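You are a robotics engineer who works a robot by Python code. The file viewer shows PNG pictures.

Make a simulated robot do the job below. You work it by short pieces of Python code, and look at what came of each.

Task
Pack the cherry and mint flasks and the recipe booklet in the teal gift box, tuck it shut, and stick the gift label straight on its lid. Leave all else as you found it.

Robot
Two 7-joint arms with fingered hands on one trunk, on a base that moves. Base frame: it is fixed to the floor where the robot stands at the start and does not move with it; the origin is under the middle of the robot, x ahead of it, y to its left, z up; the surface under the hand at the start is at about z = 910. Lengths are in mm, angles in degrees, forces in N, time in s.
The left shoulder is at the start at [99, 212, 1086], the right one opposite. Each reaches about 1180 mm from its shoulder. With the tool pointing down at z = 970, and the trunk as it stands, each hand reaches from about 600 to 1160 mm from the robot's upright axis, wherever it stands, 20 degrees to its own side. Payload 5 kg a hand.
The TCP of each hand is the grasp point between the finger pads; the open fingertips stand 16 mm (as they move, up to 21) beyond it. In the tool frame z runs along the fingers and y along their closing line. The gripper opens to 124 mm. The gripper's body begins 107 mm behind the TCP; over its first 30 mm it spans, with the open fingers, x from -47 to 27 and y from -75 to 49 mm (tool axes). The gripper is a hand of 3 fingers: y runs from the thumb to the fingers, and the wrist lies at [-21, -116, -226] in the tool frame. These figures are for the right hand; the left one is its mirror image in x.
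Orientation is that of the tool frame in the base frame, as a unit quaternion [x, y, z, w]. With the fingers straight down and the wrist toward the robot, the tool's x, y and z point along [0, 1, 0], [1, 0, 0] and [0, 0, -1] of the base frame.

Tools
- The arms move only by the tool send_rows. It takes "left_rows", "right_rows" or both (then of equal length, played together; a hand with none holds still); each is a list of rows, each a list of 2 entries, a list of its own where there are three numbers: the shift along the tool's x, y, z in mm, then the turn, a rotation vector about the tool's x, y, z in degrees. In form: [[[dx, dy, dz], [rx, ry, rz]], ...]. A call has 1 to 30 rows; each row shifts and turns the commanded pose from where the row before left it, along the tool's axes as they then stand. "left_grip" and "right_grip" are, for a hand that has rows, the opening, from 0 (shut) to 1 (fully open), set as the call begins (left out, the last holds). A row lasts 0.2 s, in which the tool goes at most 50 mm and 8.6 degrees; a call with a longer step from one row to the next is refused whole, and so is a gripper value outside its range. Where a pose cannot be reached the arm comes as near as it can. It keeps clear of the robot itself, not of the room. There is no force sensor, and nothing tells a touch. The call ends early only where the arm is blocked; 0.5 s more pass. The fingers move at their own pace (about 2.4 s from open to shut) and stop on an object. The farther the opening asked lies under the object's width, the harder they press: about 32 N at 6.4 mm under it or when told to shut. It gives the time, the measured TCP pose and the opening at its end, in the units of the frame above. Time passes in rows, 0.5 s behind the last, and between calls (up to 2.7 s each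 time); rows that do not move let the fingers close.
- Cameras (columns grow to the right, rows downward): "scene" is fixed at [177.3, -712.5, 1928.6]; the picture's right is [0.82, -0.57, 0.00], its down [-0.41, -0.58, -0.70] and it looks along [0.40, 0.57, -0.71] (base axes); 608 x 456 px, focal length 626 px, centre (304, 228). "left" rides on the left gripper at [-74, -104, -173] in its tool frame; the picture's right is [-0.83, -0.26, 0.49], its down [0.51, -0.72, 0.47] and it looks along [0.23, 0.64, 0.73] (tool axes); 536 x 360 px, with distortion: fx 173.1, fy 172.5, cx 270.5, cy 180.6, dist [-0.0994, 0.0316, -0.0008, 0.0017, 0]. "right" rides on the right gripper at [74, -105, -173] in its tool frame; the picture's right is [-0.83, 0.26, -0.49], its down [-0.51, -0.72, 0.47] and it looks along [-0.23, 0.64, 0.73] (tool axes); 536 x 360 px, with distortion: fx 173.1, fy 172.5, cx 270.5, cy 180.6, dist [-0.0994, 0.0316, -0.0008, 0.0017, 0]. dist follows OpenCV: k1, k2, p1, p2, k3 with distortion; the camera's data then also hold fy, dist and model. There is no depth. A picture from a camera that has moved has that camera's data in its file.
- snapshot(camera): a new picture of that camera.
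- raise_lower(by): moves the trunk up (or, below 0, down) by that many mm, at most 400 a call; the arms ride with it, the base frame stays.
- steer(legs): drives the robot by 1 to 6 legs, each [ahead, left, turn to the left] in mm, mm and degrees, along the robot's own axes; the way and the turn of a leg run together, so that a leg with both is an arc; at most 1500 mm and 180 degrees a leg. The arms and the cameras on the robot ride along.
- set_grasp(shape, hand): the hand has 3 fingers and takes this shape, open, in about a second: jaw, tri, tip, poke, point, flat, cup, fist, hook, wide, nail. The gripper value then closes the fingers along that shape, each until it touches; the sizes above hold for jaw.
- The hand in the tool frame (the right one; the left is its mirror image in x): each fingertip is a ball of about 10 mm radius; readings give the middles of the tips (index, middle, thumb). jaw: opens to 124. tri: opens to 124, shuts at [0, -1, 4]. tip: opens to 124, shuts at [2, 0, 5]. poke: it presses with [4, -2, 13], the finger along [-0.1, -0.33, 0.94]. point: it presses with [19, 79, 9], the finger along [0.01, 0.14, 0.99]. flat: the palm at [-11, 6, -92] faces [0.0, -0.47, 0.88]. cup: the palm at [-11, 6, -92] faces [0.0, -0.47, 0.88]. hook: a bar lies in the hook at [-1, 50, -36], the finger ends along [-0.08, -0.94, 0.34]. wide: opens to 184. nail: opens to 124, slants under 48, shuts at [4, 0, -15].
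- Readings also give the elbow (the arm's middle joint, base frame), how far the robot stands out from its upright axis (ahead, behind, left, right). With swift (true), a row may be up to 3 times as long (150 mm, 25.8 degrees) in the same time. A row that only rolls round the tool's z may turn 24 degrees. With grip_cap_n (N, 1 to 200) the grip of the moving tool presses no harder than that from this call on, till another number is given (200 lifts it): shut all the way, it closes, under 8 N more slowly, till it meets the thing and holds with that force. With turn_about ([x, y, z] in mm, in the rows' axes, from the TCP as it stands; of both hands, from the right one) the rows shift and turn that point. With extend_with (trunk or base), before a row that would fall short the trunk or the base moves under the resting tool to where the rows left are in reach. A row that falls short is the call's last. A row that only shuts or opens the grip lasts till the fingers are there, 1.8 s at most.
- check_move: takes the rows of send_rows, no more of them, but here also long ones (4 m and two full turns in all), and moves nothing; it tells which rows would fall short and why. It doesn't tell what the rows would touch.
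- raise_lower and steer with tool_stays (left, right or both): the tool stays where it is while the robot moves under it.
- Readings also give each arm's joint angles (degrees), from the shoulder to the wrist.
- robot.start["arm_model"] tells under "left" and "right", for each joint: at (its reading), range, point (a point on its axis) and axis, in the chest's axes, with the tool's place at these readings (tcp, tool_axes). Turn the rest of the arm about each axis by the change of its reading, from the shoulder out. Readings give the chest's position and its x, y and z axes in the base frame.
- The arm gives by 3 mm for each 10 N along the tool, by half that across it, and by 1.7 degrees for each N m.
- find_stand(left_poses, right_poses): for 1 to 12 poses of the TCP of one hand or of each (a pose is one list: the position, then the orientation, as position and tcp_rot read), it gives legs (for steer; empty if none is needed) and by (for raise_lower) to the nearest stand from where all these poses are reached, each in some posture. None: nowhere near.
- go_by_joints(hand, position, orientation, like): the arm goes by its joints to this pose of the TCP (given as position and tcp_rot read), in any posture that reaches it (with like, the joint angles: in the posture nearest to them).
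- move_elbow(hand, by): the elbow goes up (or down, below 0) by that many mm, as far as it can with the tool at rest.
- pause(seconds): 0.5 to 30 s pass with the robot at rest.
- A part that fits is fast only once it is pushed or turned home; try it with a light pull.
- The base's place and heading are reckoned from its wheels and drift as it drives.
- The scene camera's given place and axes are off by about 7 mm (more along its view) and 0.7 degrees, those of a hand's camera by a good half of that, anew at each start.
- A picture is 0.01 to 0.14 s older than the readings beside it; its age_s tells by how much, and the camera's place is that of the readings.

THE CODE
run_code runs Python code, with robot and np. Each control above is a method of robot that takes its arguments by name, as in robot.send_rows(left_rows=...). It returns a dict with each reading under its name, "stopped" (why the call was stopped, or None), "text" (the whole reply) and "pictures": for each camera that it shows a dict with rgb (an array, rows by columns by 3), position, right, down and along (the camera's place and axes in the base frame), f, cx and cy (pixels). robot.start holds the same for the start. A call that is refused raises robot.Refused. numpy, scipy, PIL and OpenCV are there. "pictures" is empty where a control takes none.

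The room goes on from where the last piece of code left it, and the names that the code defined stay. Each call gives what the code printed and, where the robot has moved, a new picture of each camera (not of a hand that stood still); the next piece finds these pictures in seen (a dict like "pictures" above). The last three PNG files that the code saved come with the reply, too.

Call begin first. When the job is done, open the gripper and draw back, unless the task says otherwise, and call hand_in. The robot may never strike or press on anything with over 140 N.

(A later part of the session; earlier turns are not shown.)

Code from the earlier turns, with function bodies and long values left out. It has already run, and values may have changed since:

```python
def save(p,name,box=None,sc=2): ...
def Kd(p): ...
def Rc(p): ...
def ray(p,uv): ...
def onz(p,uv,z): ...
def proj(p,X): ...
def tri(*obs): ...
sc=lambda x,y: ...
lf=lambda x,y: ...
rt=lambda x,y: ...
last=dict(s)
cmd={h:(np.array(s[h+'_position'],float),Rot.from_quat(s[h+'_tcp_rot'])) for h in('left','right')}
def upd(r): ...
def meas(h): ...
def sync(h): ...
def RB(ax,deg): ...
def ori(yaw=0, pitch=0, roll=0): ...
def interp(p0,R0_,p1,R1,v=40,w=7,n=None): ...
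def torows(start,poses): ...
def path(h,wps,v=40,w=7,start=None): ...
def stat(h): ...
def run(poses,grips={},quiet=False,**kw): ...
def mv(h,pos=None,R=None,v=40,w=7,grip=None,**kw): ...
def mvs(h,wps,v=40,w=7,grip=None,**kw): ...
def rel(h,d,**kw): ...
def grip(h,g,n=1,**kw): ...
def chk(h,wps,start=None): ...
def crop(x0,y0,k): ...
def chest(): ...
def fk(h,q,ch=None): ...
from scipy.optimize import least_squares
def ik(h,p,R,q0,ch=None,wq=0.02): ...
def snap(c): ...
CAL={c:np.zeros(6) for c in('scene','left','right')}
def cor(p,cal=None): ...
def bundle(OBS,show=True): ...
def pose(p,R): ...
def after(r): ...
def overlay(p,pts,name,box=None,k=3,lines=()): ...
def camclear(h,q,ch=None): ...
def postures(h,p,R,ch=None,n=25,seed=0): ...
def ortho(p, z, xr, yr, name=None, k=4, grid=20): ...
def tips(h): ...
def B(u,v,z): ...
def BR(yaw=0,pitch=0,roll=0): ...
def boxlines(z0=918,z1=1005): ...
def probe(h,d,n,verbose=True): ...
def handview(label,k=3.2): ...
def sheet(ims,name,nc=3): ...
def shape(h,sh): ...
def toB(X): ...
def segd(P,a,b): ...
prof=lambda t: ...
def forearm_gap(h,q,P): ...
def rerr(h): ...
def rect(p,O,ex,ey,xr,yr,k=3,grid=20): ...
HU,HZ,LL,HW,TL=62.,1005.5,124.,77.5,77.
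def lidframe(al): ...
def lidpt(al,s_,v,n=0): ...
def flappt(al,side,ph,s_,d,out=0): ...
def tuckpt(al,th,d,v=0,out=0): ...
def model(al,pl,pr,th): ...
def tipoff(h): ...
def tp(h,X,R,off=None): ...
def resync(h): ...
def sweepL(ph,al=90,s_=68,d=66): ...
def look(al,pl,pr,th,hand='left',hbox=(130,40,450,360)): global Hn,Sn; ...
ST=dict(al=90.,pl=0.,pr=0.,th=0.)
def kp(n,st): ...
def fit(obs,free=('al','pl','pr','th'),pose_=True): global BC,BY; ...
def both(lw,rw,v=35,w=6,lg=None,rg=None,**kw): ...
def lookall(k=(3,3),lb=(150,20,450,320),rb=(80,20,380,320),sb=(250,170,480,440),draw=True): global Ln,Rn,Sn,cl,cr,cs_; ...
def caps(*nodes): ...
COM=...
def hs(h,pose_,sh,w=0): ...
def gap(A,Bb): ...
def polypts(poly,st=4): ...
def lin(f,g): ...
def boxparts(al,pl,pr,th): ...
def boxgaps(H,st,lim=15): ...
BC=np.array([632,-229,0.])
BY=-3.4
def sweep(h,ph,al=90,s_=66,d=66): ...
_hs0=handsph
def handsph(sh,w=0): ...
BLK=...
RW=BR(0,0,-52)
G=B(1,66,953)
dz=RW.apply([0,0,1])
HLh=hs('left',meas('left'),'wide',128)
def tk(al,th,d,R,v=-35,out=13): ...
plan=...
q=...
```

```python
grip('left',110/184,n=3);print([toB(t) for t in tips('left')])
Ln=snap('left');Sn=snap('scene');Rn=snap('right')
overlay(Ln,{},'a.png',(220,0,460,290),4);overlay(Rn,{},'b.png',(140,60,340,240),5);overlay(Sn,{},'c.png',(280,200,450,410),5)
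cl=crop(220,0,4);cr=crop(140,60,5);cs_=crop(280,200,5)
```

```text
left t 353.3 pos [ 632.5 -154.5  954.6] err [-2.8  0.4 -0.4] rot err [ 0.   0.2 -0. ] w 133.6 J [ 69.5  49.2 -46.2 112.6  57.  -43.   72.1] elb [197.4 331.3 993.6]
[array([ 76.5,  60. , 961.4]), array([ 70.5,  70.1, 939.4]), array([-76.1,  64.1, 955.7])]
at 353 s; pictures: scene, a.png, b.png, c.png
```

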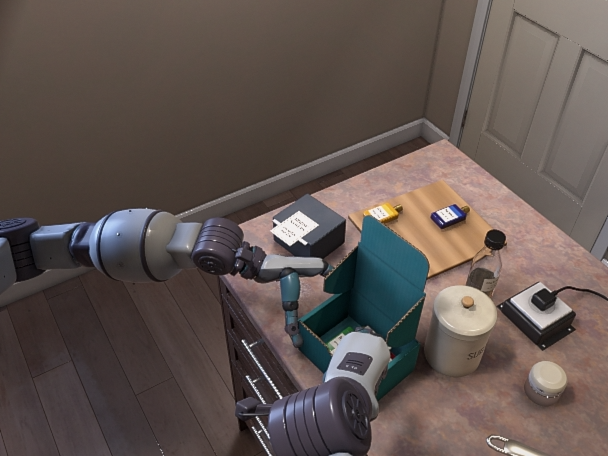

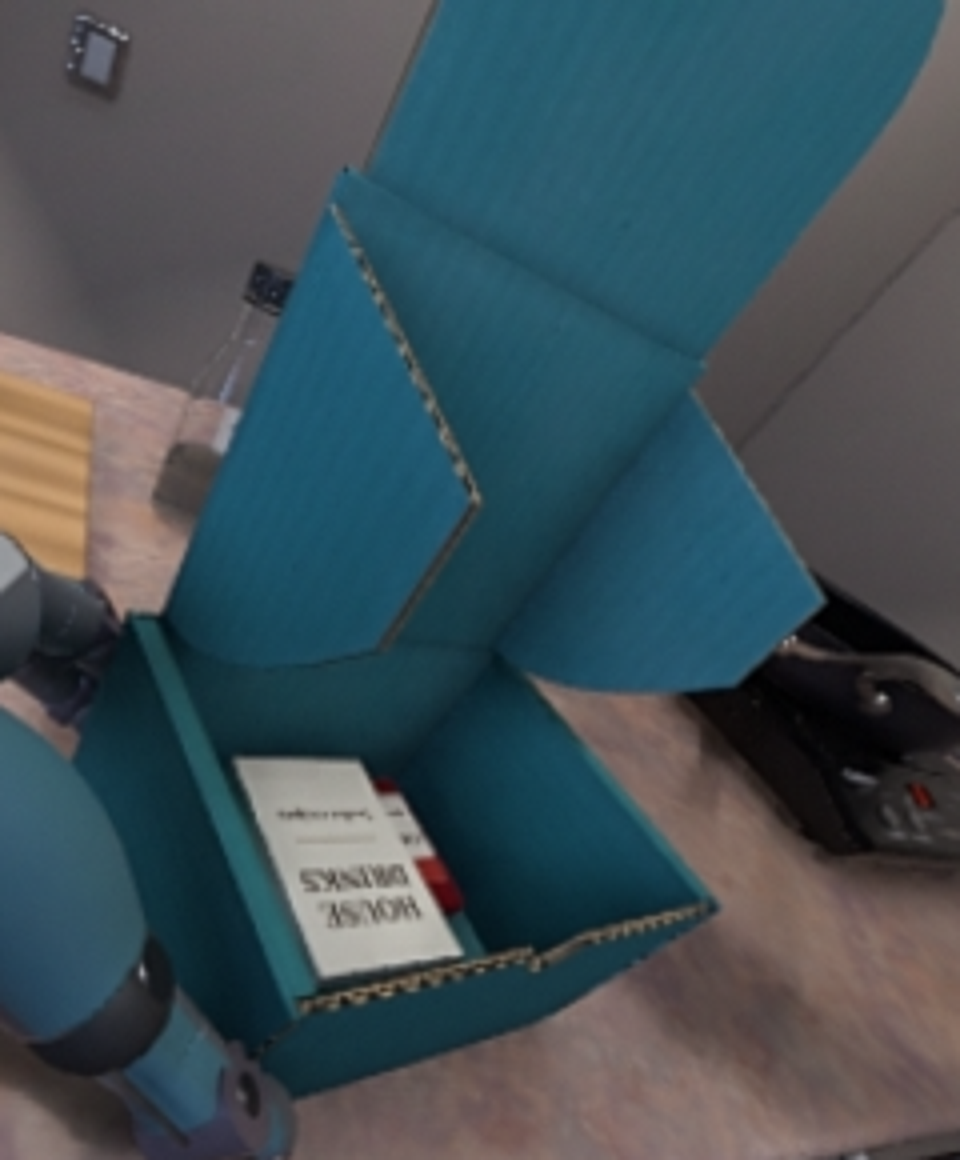

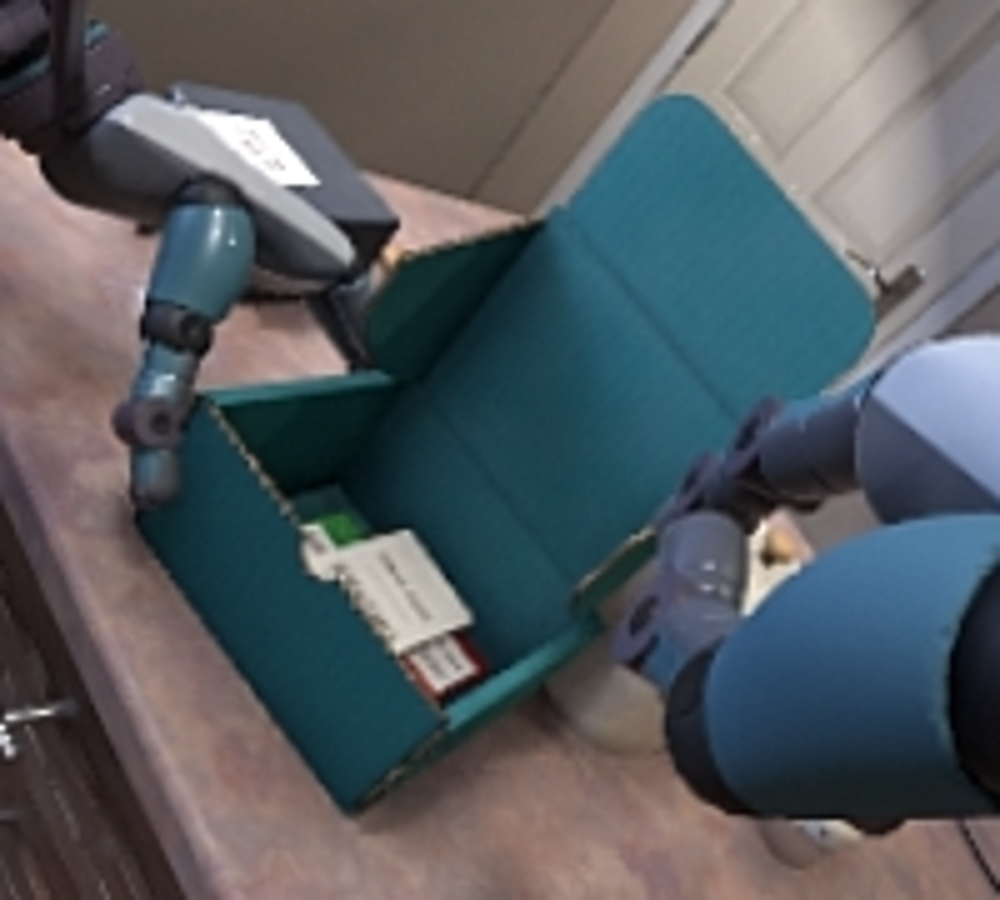

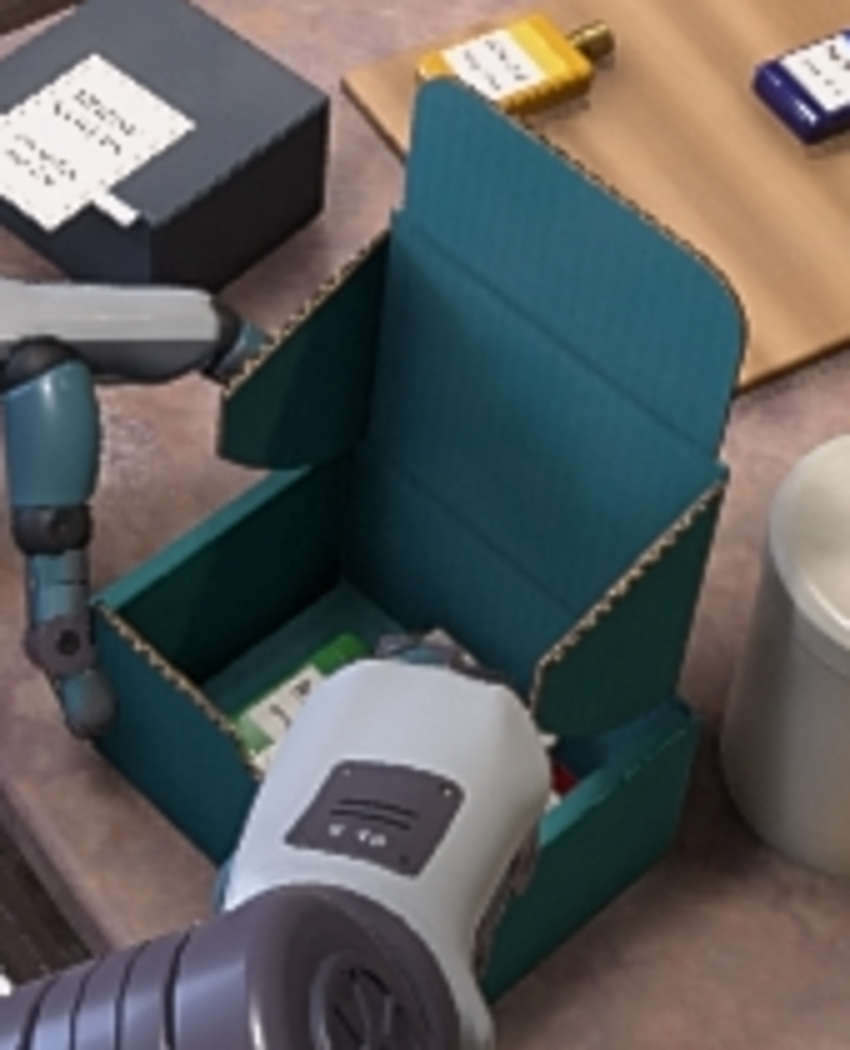

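```python
O4={'FLt':[(Sn,cs_(93,603)),(Ln,cl(294,1018)),(Rn,cr(198,394))],'FLb':[(Rn,cr(134,516))],'FRt':[(Ln,cl(720,908)),(Rn,cr(448,728))],'FRb':[(Rn,cr(350,816))],'RRt':[(Sn,cs_(701,724))],'RRb':[(Sn,cs_(674,841))],'RLt':[(Ln,cl(130,614))],
'fL1':[(Sn,cs_(224,394)),(Ln,cl(477,500)),(Rn,cr(401,258))],'fL2':[(Sn,cs_(221,452)),(Ln,cl(383,649)),(Rn,cr(364,322))],'fR1':[(Sn,cs_(541,664)),(Ln,cl(826,601))],'fR2':[(Ln,cl(741,685)),(Rn,cr(575,596))],
'lidL':[(Sn,cs_(395,212)),(Ln,cl(347,167)),(Rn,cr(556,207))],'lidR':[(Sn,cs_(728,467)),(Ln,cl(708,366))]}
obs=[(p,n,uv) for n,v in O4.items() for p,uv in v]
DIM=dict(D=64.,W=89.5,ZT=1005.5,ZB=916.,HU=62.,HZ=1005.5,LL=124.,HW=77.5)
def kp2(n,st,dm):
    global HU,HZ,LL,HW
    HU,HZ,LL,HW=dm['HU'],dm['HZ'],dm['LL'],dm['HW']
    if n[0] in'FR' : return np.array([dm['D']*(1 if n[0]=='R' else -1),dm['W']*(1 if n[1]=='L' else -1),dm['ZT'] if n[2]=='t' else dm['ZB']])
    return kp(n,st)
keys=list(DIM);x0=np.r_[BC[:2],BY,ST['al'],ST['pl'],ST['pr'],[DIM[k] for k in keys],np.zeros(3),np.zeros(6)]
def f(x):
    st=dict(ST,al=x[3],pl=x[4],pr=x[5]);dm=dict(zip(keys,x[6:14]));R=RB('z',x[2]);o=[];cal=dict(CAL);cal['right']=CAL['right']+x[17:23]
    for p,n,uv in obs:
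        X=np.array([x[0],x[1],0])+R.apply(kp2(n,st,dm))+(x[14:17] if p['cam']=='scene' else 0)
        o.append((proj(cor(p,cal),X)[0]-uv)/(0.7 if p['cam']!='left' else 1.0))
    return np.r_[np.concatenate(o),(x[6:14]-x0[6:14])/3,x[14:17]/[4,4,1.5],x[17:23]/[3,3,3,.4,.4,.4]]
r=least_squares(f,x0,loss='soft_l1');print(r.x[:6],dict(zip(keys,r.x[6:14].round(1))),r.x[14:17],r.x[17:]);print(np.linalg.norm(f(r.x)[:2*len(obs)].reshape(-1,2),axis=1))
XF=r.x
```

```text
[ 640.4 -226.5    6.3   91.4   91.4   90.8] {'D': np.float64(64.4), 'W': np.float64(88.3), 'ZT': np.float64(1002.6), 'ZB': np.float64(917.4), 'HU': np.float64(63.2), 'HZ': np.float64(1002.6), 'LL': np.float64(124.2), 'HW': np.float64(76.8)} [-0.1 -2.4 -0.4] [ 0.3 -0.1  3.5 -0.   0.2 -0.1]
[0.3 0.5 0.3 0.4 0.3 0.8 0.6 3.  1.7 0.4 0.1 0.8 0.7 0.5 0.5 1.7 0.4 0.5 0.7 1.  0.8 0.2 0.7 0.3 0.2]
at 353 s; pictures: none, as the robot has not moved
```

```python
DIM=dict(zip(keys,XF[6:14]));BC=np.array([XF[0],XF[1],0]);BY=XF[2];ST.update(al=XF[3],pl=XF[4],pr=XF[5])
CAL['right']=CAL['right']+XF[17:23];CAL['scene'][:3]+=Rc(Sn).T@(-XF[14:17])
HU,HZ,LL,HW,ZB=DIM['HU'],DIM['HZ'],DIM['LL'],DIM['HW'],DIM['ZB']
_kp=kp
def kp(n,st):
    if n[0] in'FR' : return np.array([DIM['D']*(1 if n[0]=='R' else -1),DIM['W']*(1 if n[1]=='L' else -1),DIM['ZT'] if n[2]=='t' else DIM['ZB']])
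    return _kp(n,st)
def boxlines(): return [[B(u*DIM['D'],v*DIM['W'],DIM['ZT']) for u,v in[(-1,-1),(-1,1),(1,1),(1,-1),(-1,-1)]]]
grip('left',142/184,n=4)
resync('left');RW=BR(0,0,-52)
mv('left',B(0,63,954),RW,v=5)
grip('left',110/184,n=7,grip_cap_n=18);print([toB(t) for t in tips('left')])
def look2(rb=(100,20,380,280),rk=3.5,draw=True):
    global Ln,Rn,Sn,cl,cr,cs_
    Ln=snap('left');Sn=snap('scene');Rn=snap('right');m=model(**ST) if draw else ()
    overlay(Ln,{},'a.png',(220,0,500,320),3.3,m);overlay(Rn,{},'b.png',rb,rk,m);overlay(Sn,{},'c.png',(260,200,450,420),4.5,m)
    cl=crop(220,0,3.3);cr=crop(*rb[:2],rk);cs_=crop(260,200,4.5)
look2()
```

```text
left t 354.9 pos [ 632.9 -154.7  954.1] err [-2.4  0.2 -0.9] rot err [0.1 0.1 0.1] w 142.7 J [ 69.4  49.2 -46.2 112.7  56.6 -43.   72.2] elb [192.6 331.7 990.1]
left t 355.7 pos [ 634.2 -163.1  955.7] err [0.7 0.8 1.7] rot err [-0.   0.  -0.1] w 142.7 J [ 68.3  47.6 -45.2 114.1  50.2 -45.4  78.2] elb [197.  321.3 977.6]
left t 357.5 pos [ 633.8 -163.1  955.8] err [0.3 0.8 1.8] rot err [-0.2  0.2 -0.2] w 136.2 J [ 68.4  47.6 -45.3 114.   50.7 -45.3  77.9] elb [192.9 321.4 980.2]
[array([ 76.9,  59.9, 962.2]), array([ 73. ,  69.5, 940.8]), array([-74.5,  63.1, 957.5])]
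at 358 s; pictures: scene, left, a.png, b.png, c.png
```

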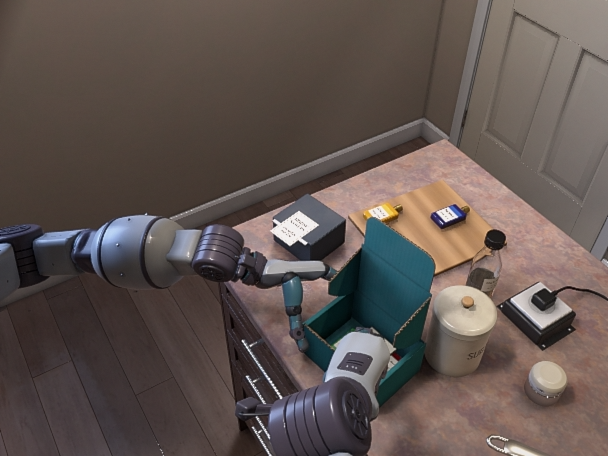

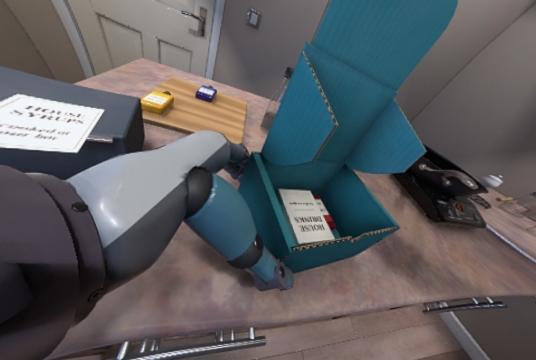

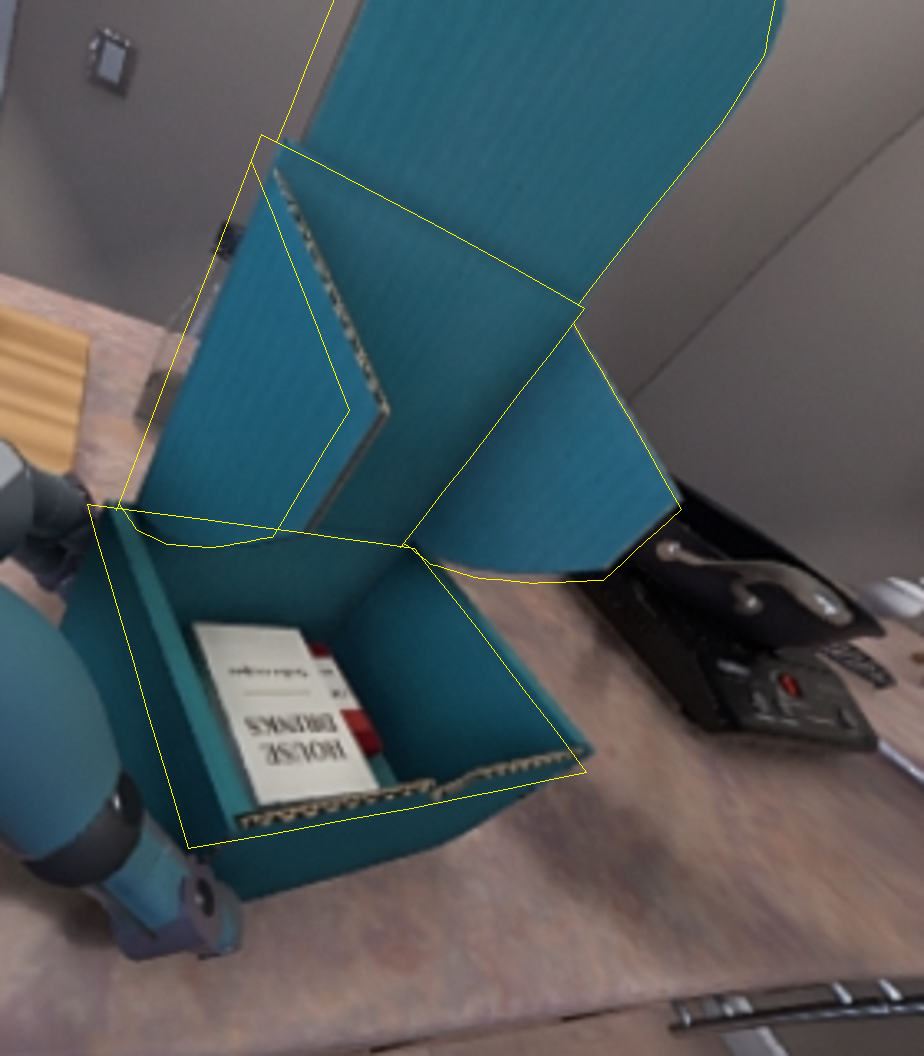

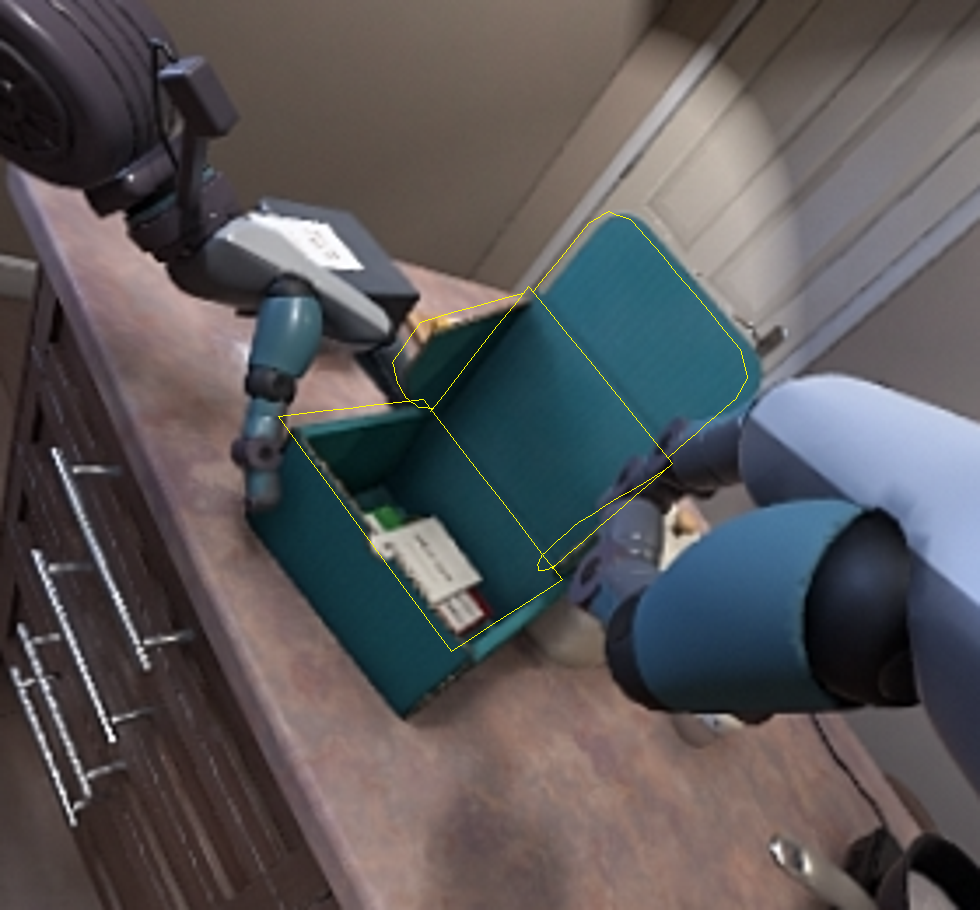

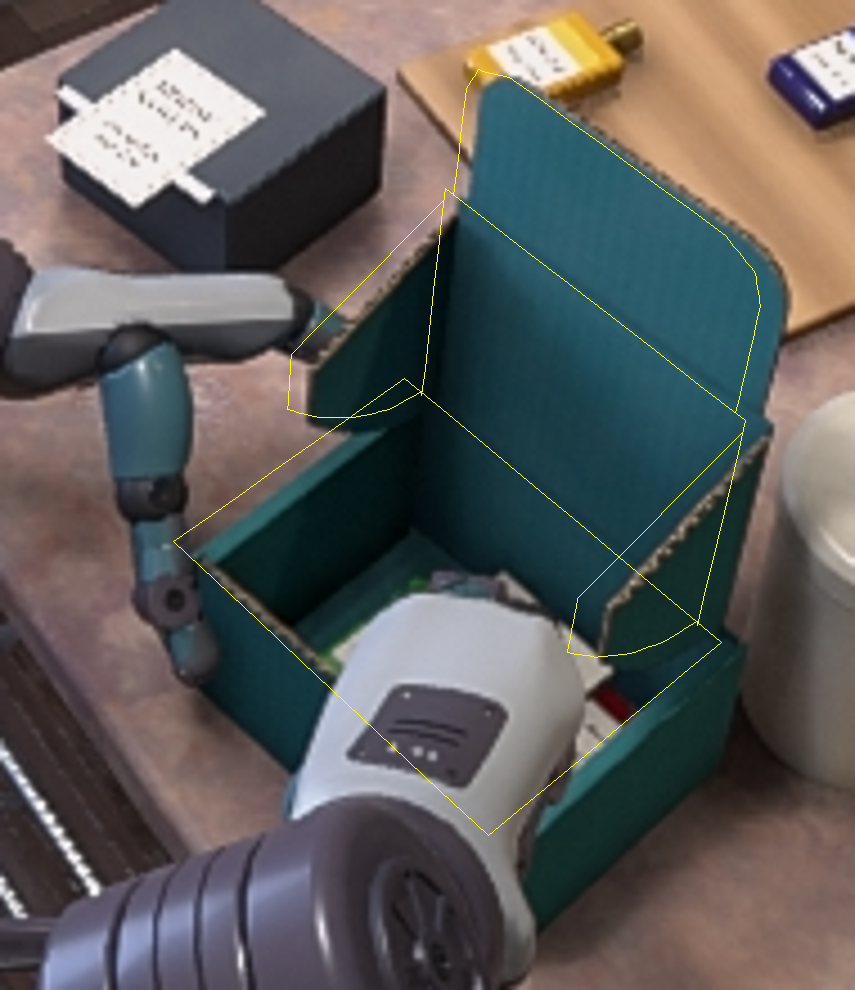

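```python
fit([(Sn,'FLt',cs_(194,555)),(Sn,'RRt',cs_(746,650)),(Sn,'RRb',cs_(721,762)),(Sn,'lidR',cs_(771,424)),(Sn,'fL1',cs_(309,369)),(Ln,'FLt',cl(233,836)),(Ln,'FRt',cl(594,750)),(Ln,'RLt',cl(104,501)),(Ln,'lidL',cl(285,139)),(Ln,'fL1',cl(387,411)),(Ln,'fR1',cl(683,496)),(Rn,'FRb',cr(404,717)),(Rn,'FLb',cr(247,516))],('al',))
p,R=cmd['left'];pb=toB(p);Rrel=RB('z',-BY)*R
BC=np.array([634,-226,0.]);BY=0.
mv('left',B(*pb),RB('z',BY)*Rrel,v=5,w=2)
print([toB(t) for t in tips('left')])
look2()
```

```text
box [ 645.2 -236.3    0. ] 8.2 {'al': np.float64(92.0), 'pl': np.float64(91.4), 'pr': np.float64(90.8), 'th': 0.0} res [1.1 1.1 0.7 1.3 1.4 0.6 1.5 1.9 2.1 0.9 1.2 0.8 0.6]
left t 358.9 pos [ 633.6 -153.6  954.1] err [ 0.8 -0.9  0.1] rot err [-0.1  0.3  0.5] w 135.9 J [ 71.4  49.7 -47.6 109.9  66.5 -41.5  62.5] elb [ 198.2  332.6 1000. ]
[array([ 78.1,  65.3, 961.9]), array([ 72.3,  76.5, 939. ]), array([-75.2,  73.6, 955.5])]
at 359 s; pictures: scene, left, a.png, b.png, c.png
```

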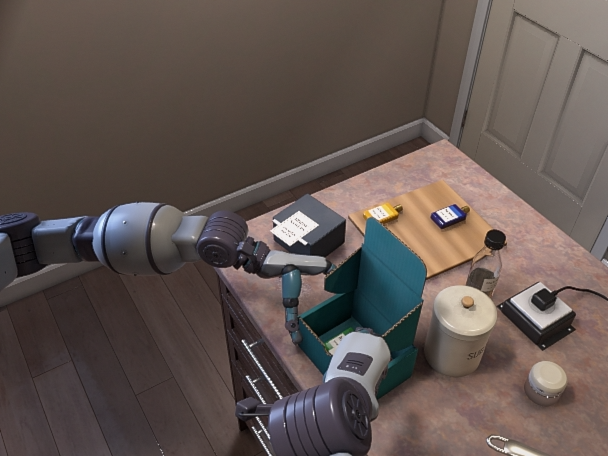

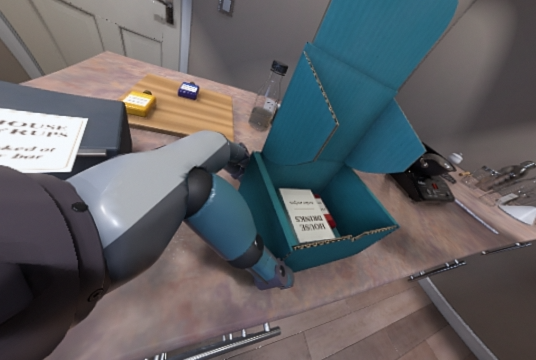

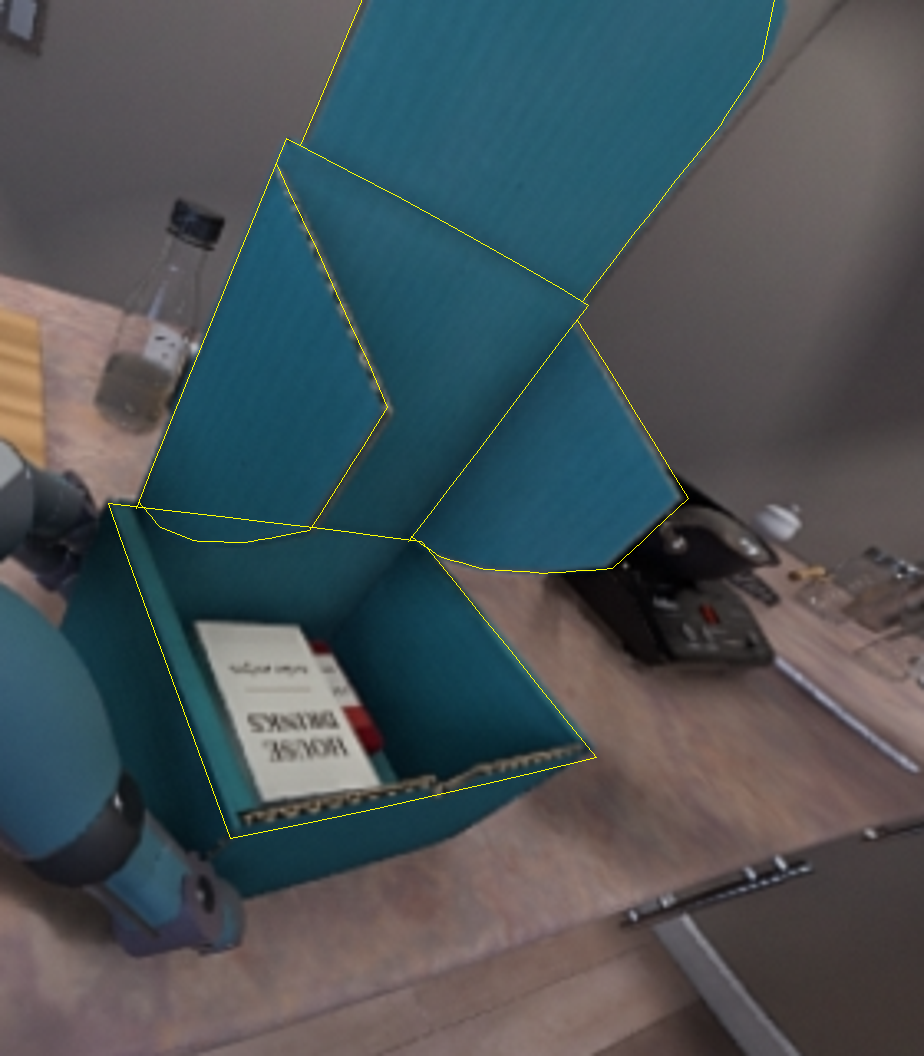

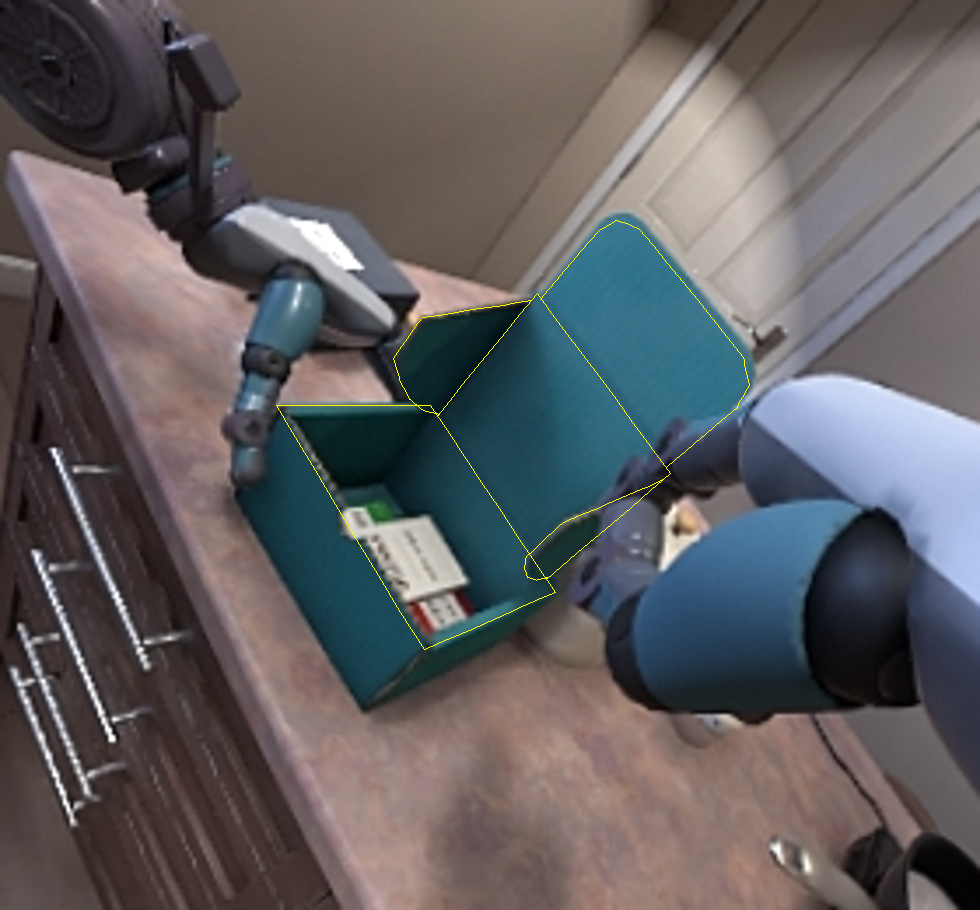

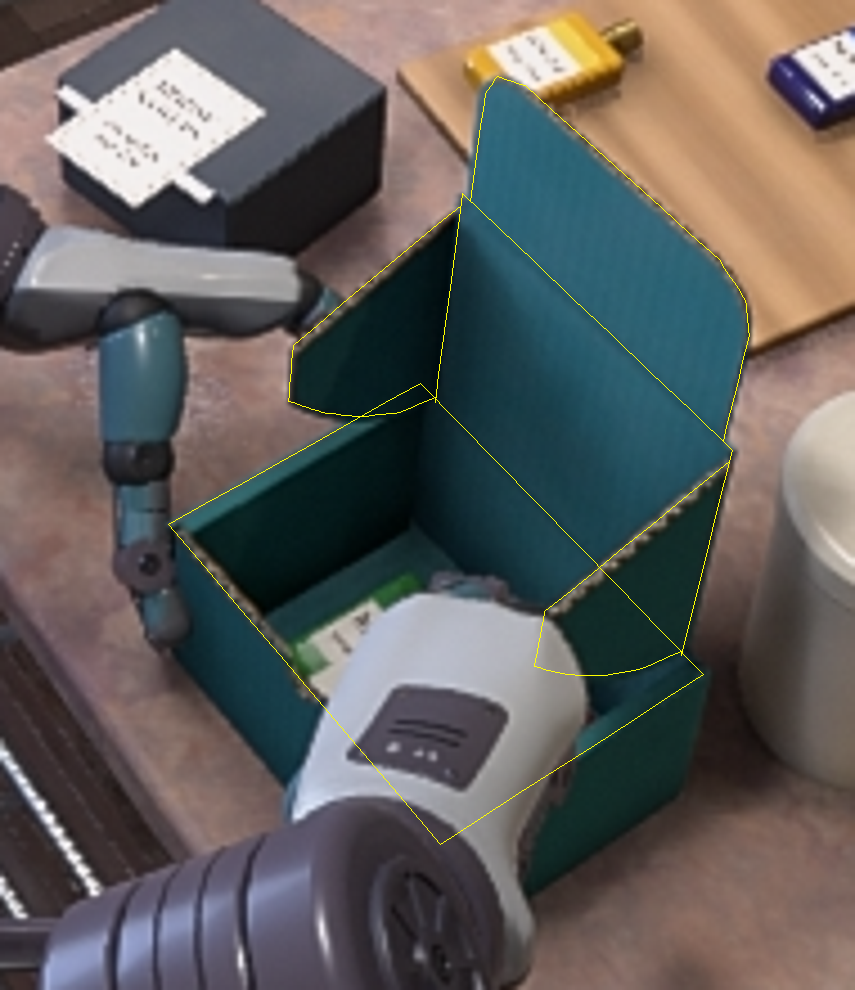

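```python
TK=[(0,72),(58,72),(72,67),(79,52),(79,-52),(72,-67),(58,-72),(0,-72)];gTK=polypts(TK)
resync('right')
R1_=BR(80,8,10)
wps=[tp('right',B(-20,-160,1230),BR(55,10)),tp('right',B(100,-130,1215),R1_),tp('right',B(98,-38,1183),R1_)]
ps=path('right',wps,30,6);print(min([g for P in ps for g in boxgaps(hs('right',P,'point'),ST,100)]))
mvs('right',wps,v=30,w=6)
mvs('right',[tk(al,th,55,R1_)+(8,) for al,th in((97,0),(85,1),(72,3),(60,3))])
ST.update(al=60,th=3);look2()
```

```text
(9, 'thumb', 'tuck')
right t 362.5 pos [ 736.4 -341.4 1172.3] err [-1.7  1.1  1.8] rot err [-0.2  0.3  0.1] w 0.1 J [108.   35.1 -52.3  76.3 102.3 -79.3 -43.9] elb [ 364.4 -688.4 1175.5]
right t 366.3 pos [ 622.5 -340.2 1151.3] err [ 0.3 -0.7  0.4] rot err [-0.2 -0.  -0.2] w 0.1 J [101.5  45.4 -50.3  99.5 102.  -74.5 -32.2] elb [ 306.6 -758.7 1142.1]
at 366 s; pictures: scene, right, a.png, b.png, c.png
```

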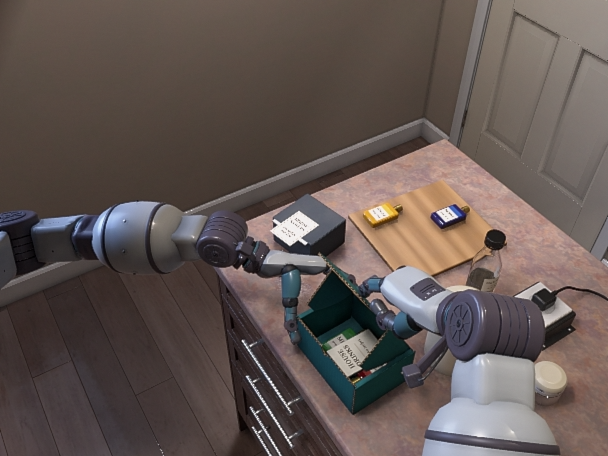

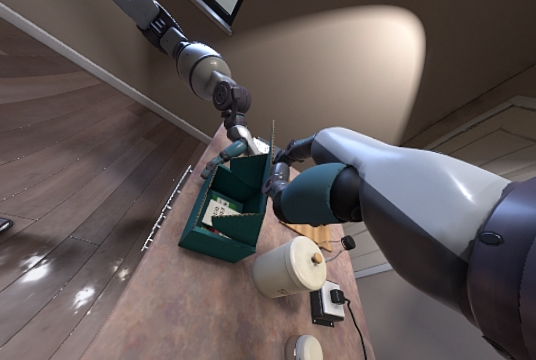

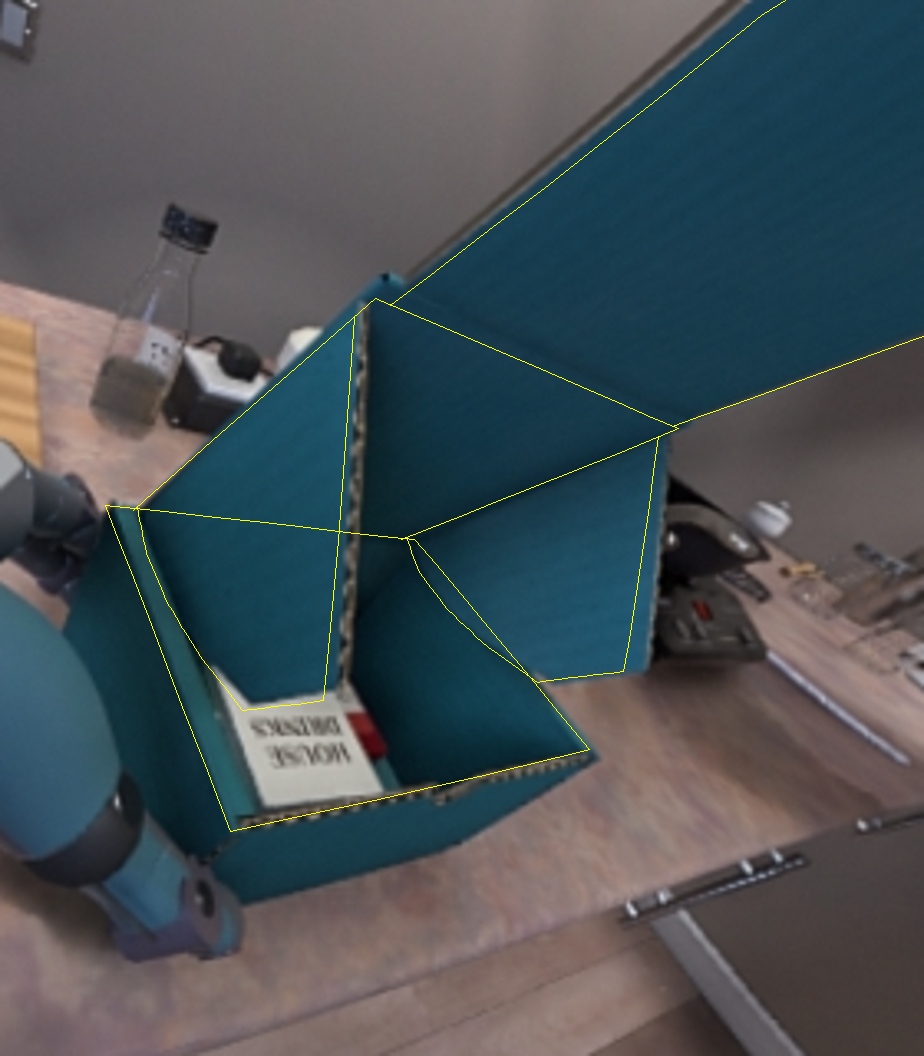

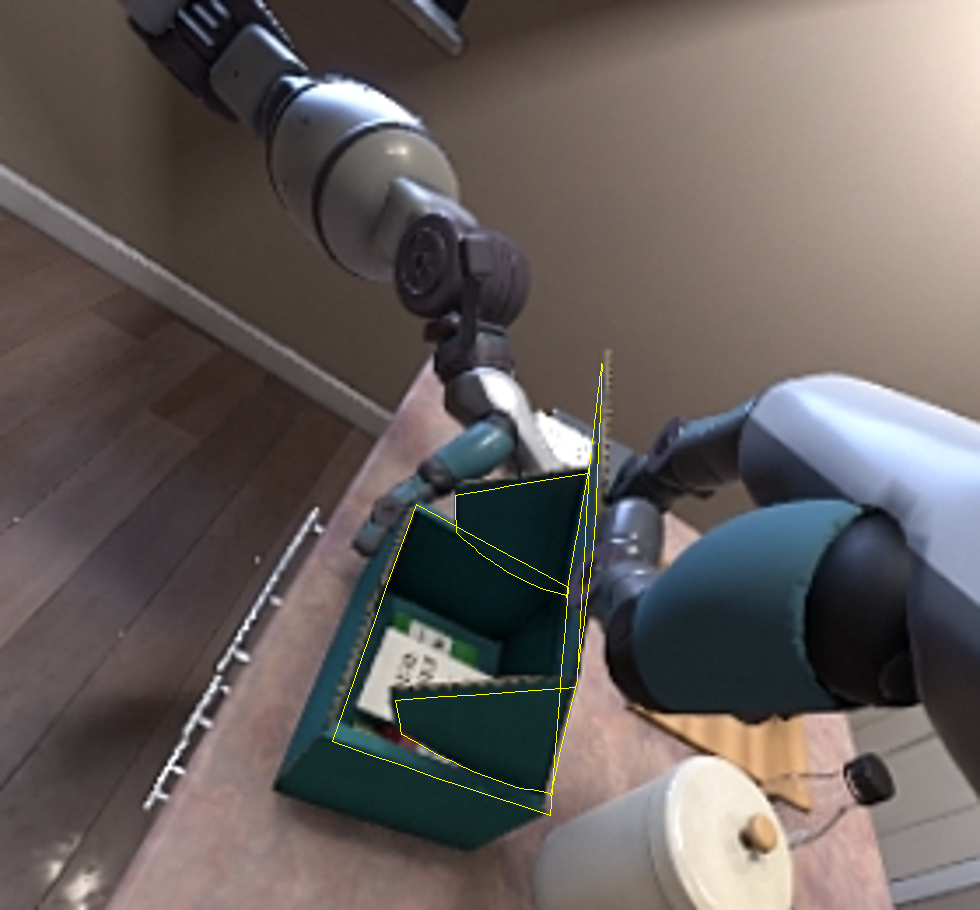

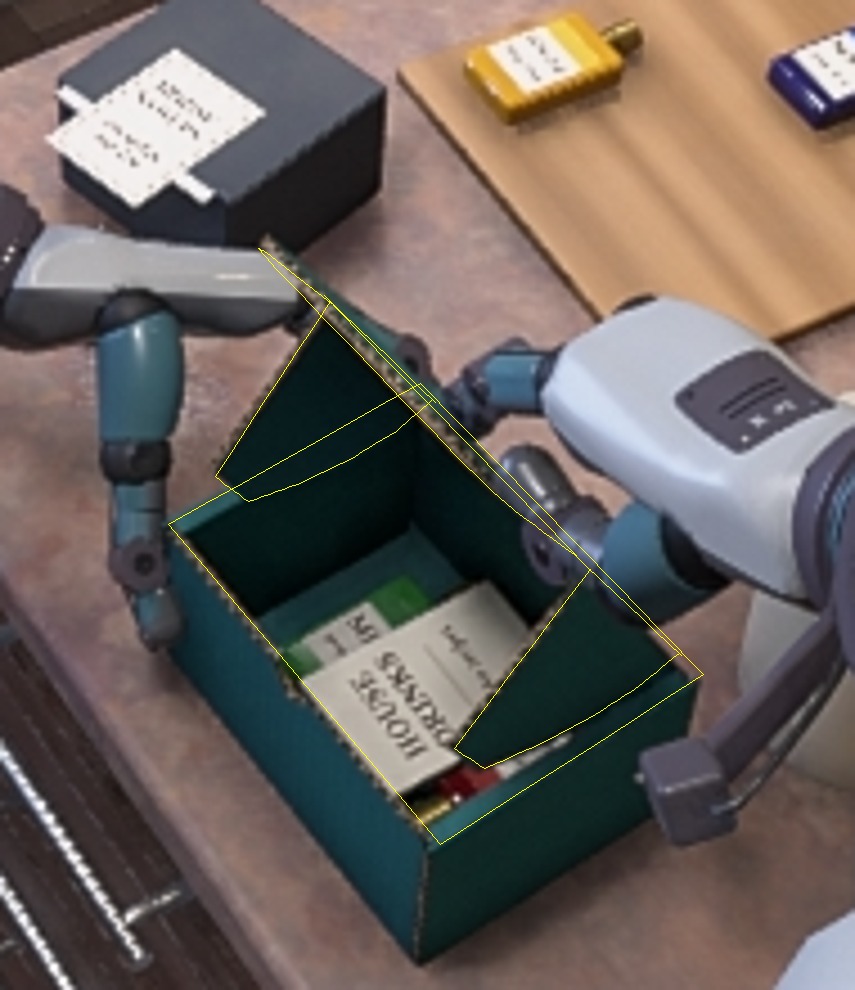

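```python
mvs('right',[tk(50,3,53,BR(72,9,7))+(6,),tk(38,4,50,BR(65,10,5))+(6,)])
ST.update(al=38,th=4);look2(rb=(120,80,380,340))
```

```text
right t 369.7 pos [ 550.1 -339.6 1107.6] err [ 0.  -0.9 -1.2] rot err [ 0.4 -0.  -0. ] w 0.1 J [ 98.   54.1 -53.  118.4  87.3 -67.   -7.3] elb [ 254.1 -807.  1138.1]
at 370 s; pictures: scene, right, a.png, b.png, c.png
```

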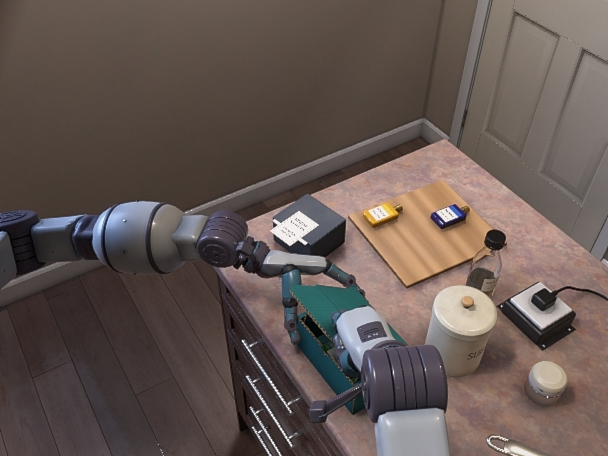

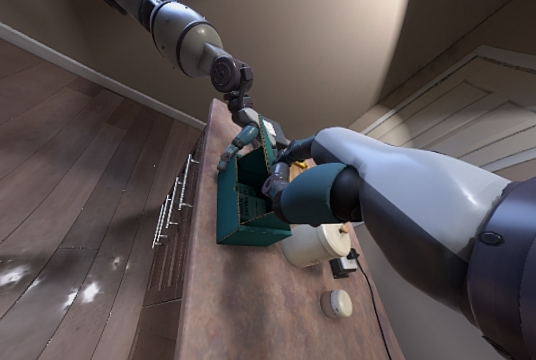

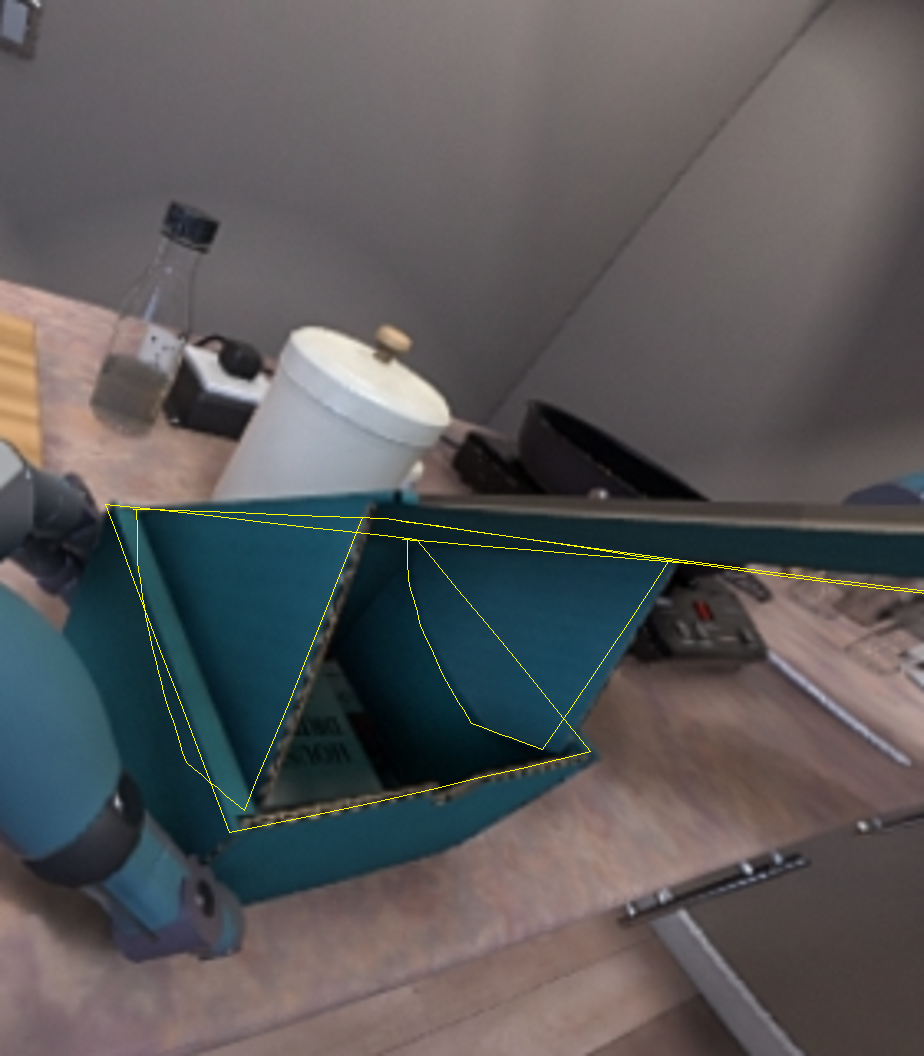

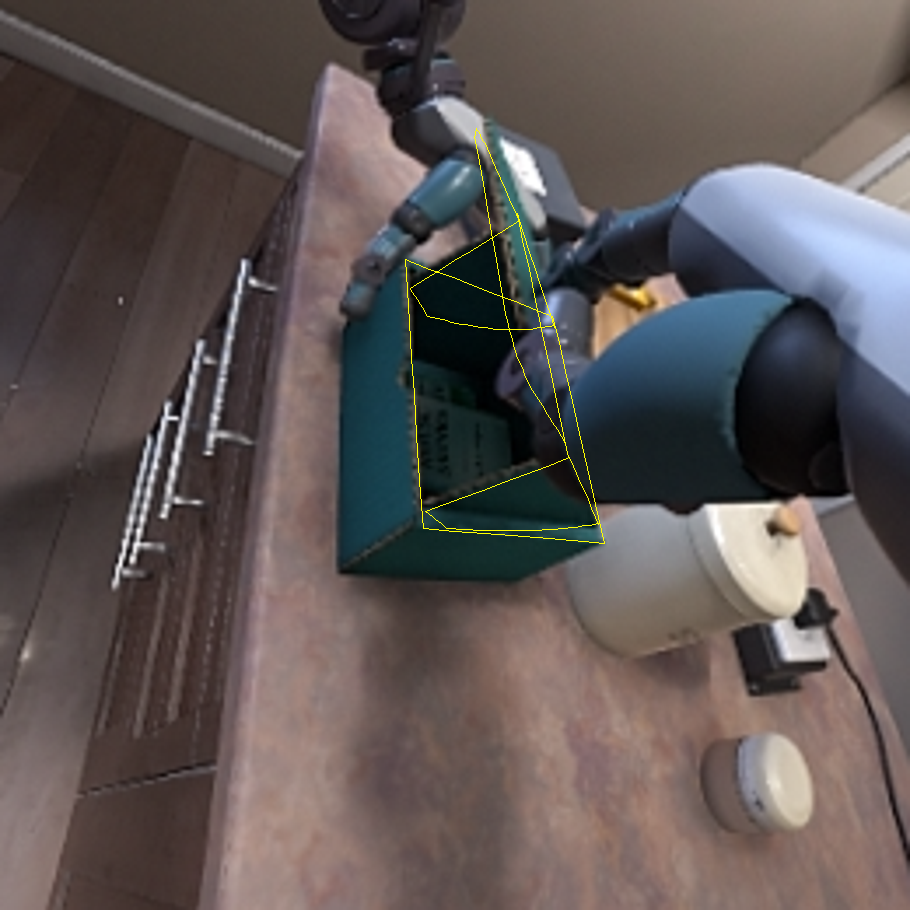

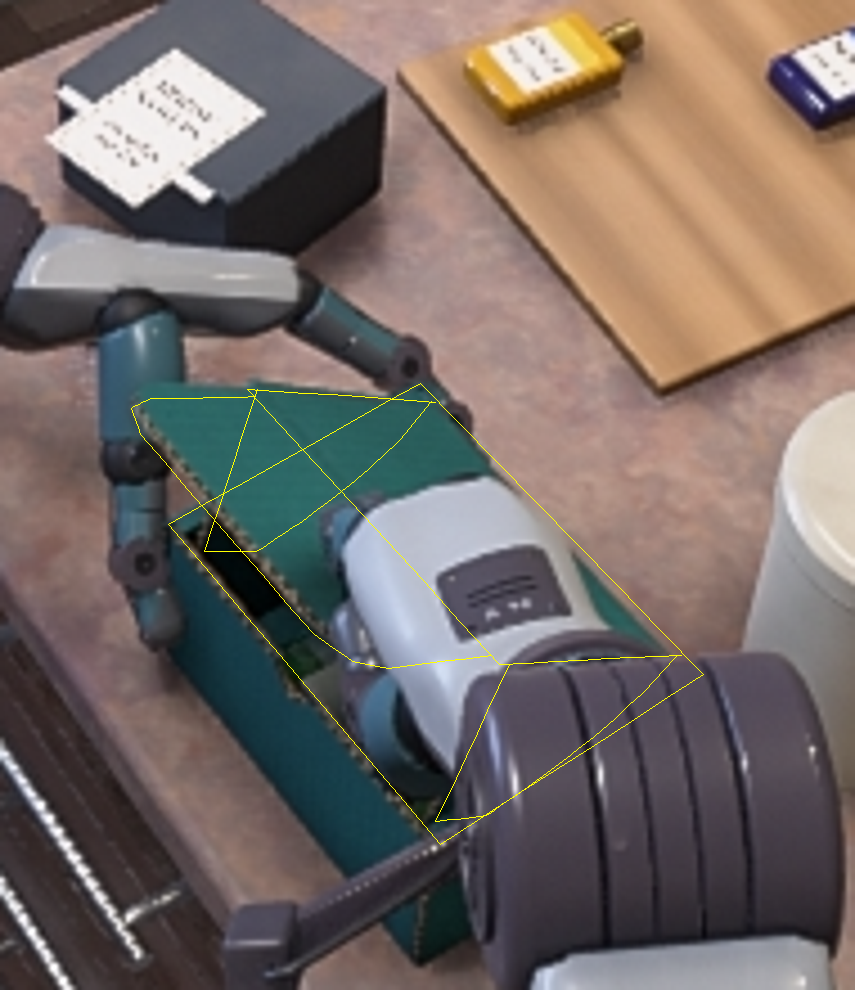

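```python
HLh=hs('left',meas('left'),'wide',130)
plan=[(20,5,47,BR(55,12,0)),(3,6,45,BR(45,15,0)),(3,48,42,BR(42,20,0)),(8,78,40,BR(42,30,0)),(16,90,38,BR(42,30,0)),(30,104,36,BR(42,30,0)),(39,113,36,BR(42,30,0)),(26,108,36,BR(42,30,0))]
q=last['right_joint angles']
for al,th,d,R in plan:
    P=tk(al,th,d,R);q,e,a=ik('right',*P,q);H=hs('right',P,'point')
    print(al,th,q,round(e,1),fk('right',q)[2][3],boxgaps(H,dict(al=al,pl=91,pr=91,th=th),20),[gap((H[0][H[1]==k],H[1][H[1]==k]),boxparts(al,91,91,th)['tuck'])[0] for k in('thumb','middle')])
mvs('right',[tk(*p)+(7,) for p in plan[:1]+[(6,6,45,BR(45,15,0))]])
ST.update(al=6,th=6);look2(rb=(120,80,380,340))
```

```text
20 5 [ 94.5  56.1 -54.9 129.5  70.6 -68.8  11.2] 0.0 [ 234.3 -818.5 1126. ] [(2, 'index', 'tuck')] [21, 41]
3 6 [ 86.   57.2 -55.9 137.   52.  -68.2  26.7] 0.0 [ 210.8 -823.8 1090.1] [(2, 'index', 'tuck')] [28, 40]
3 48 [ 79.8  57.3 -57.3 138.7  38.3 -65.3  31.1] 0.0 [ 194.1 -824.  1063.2] [(2, 'index', 'tuck')] [45, 38]
8 78 [ 74.3  57.7 -57.7 139.3  23.2 -59.9  32.3] 0.0 [ 175.9 -825.8 1043.1] [(2, 'index', 'tuck'), (12, 'index', 'front')] [47, 34]
16 90 [ 76.5  57.4 -57.  139.   25.9 -60.9  31.5] 0.0 [ 184.1 -824.3 1050.2] [(2, 'index', 'tuck'), (5, 'index', 'front')] [47, 32]
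30 104 [ 80.2  56.6 -55.9 138.1  30.6 -62.4  30. ] 0.0 [ 198.8 -821.  1062.7] [(2, 'index', 'tuck'), (18, 'index', 'front')] [47, 32]
39 113 [ 82.3  56.  -55.3 136.8  33.3 -63.   28.9] 0.0 [ 208.2 -817.7 1069.4] [(2, 'index', 'tuck')] [47, 32]
26 108 [ 79.1  56.7 -56.3 137.8  29.3 -61.6  30.2] 0.0 [ 195.5 -821.  1058. ] [(19, 'index', 'lid'), (2, 'index', 'tuck'), (8, 'index', 'front')] [47, 29]
right t 373.6 pos [ 486.3 -329.1 1018. ] err [-1.6 -0.4 -0.3] rot err [-0.3 -0.1 -0.1] w 0.1 J [ 89.3  57.8 -58.1 137.   53.1 -67.9  27.5] elb [ 216.1 -827.  1107.7]
at 374 s; pictures: scene, right, a.png, b.png, c.png
```

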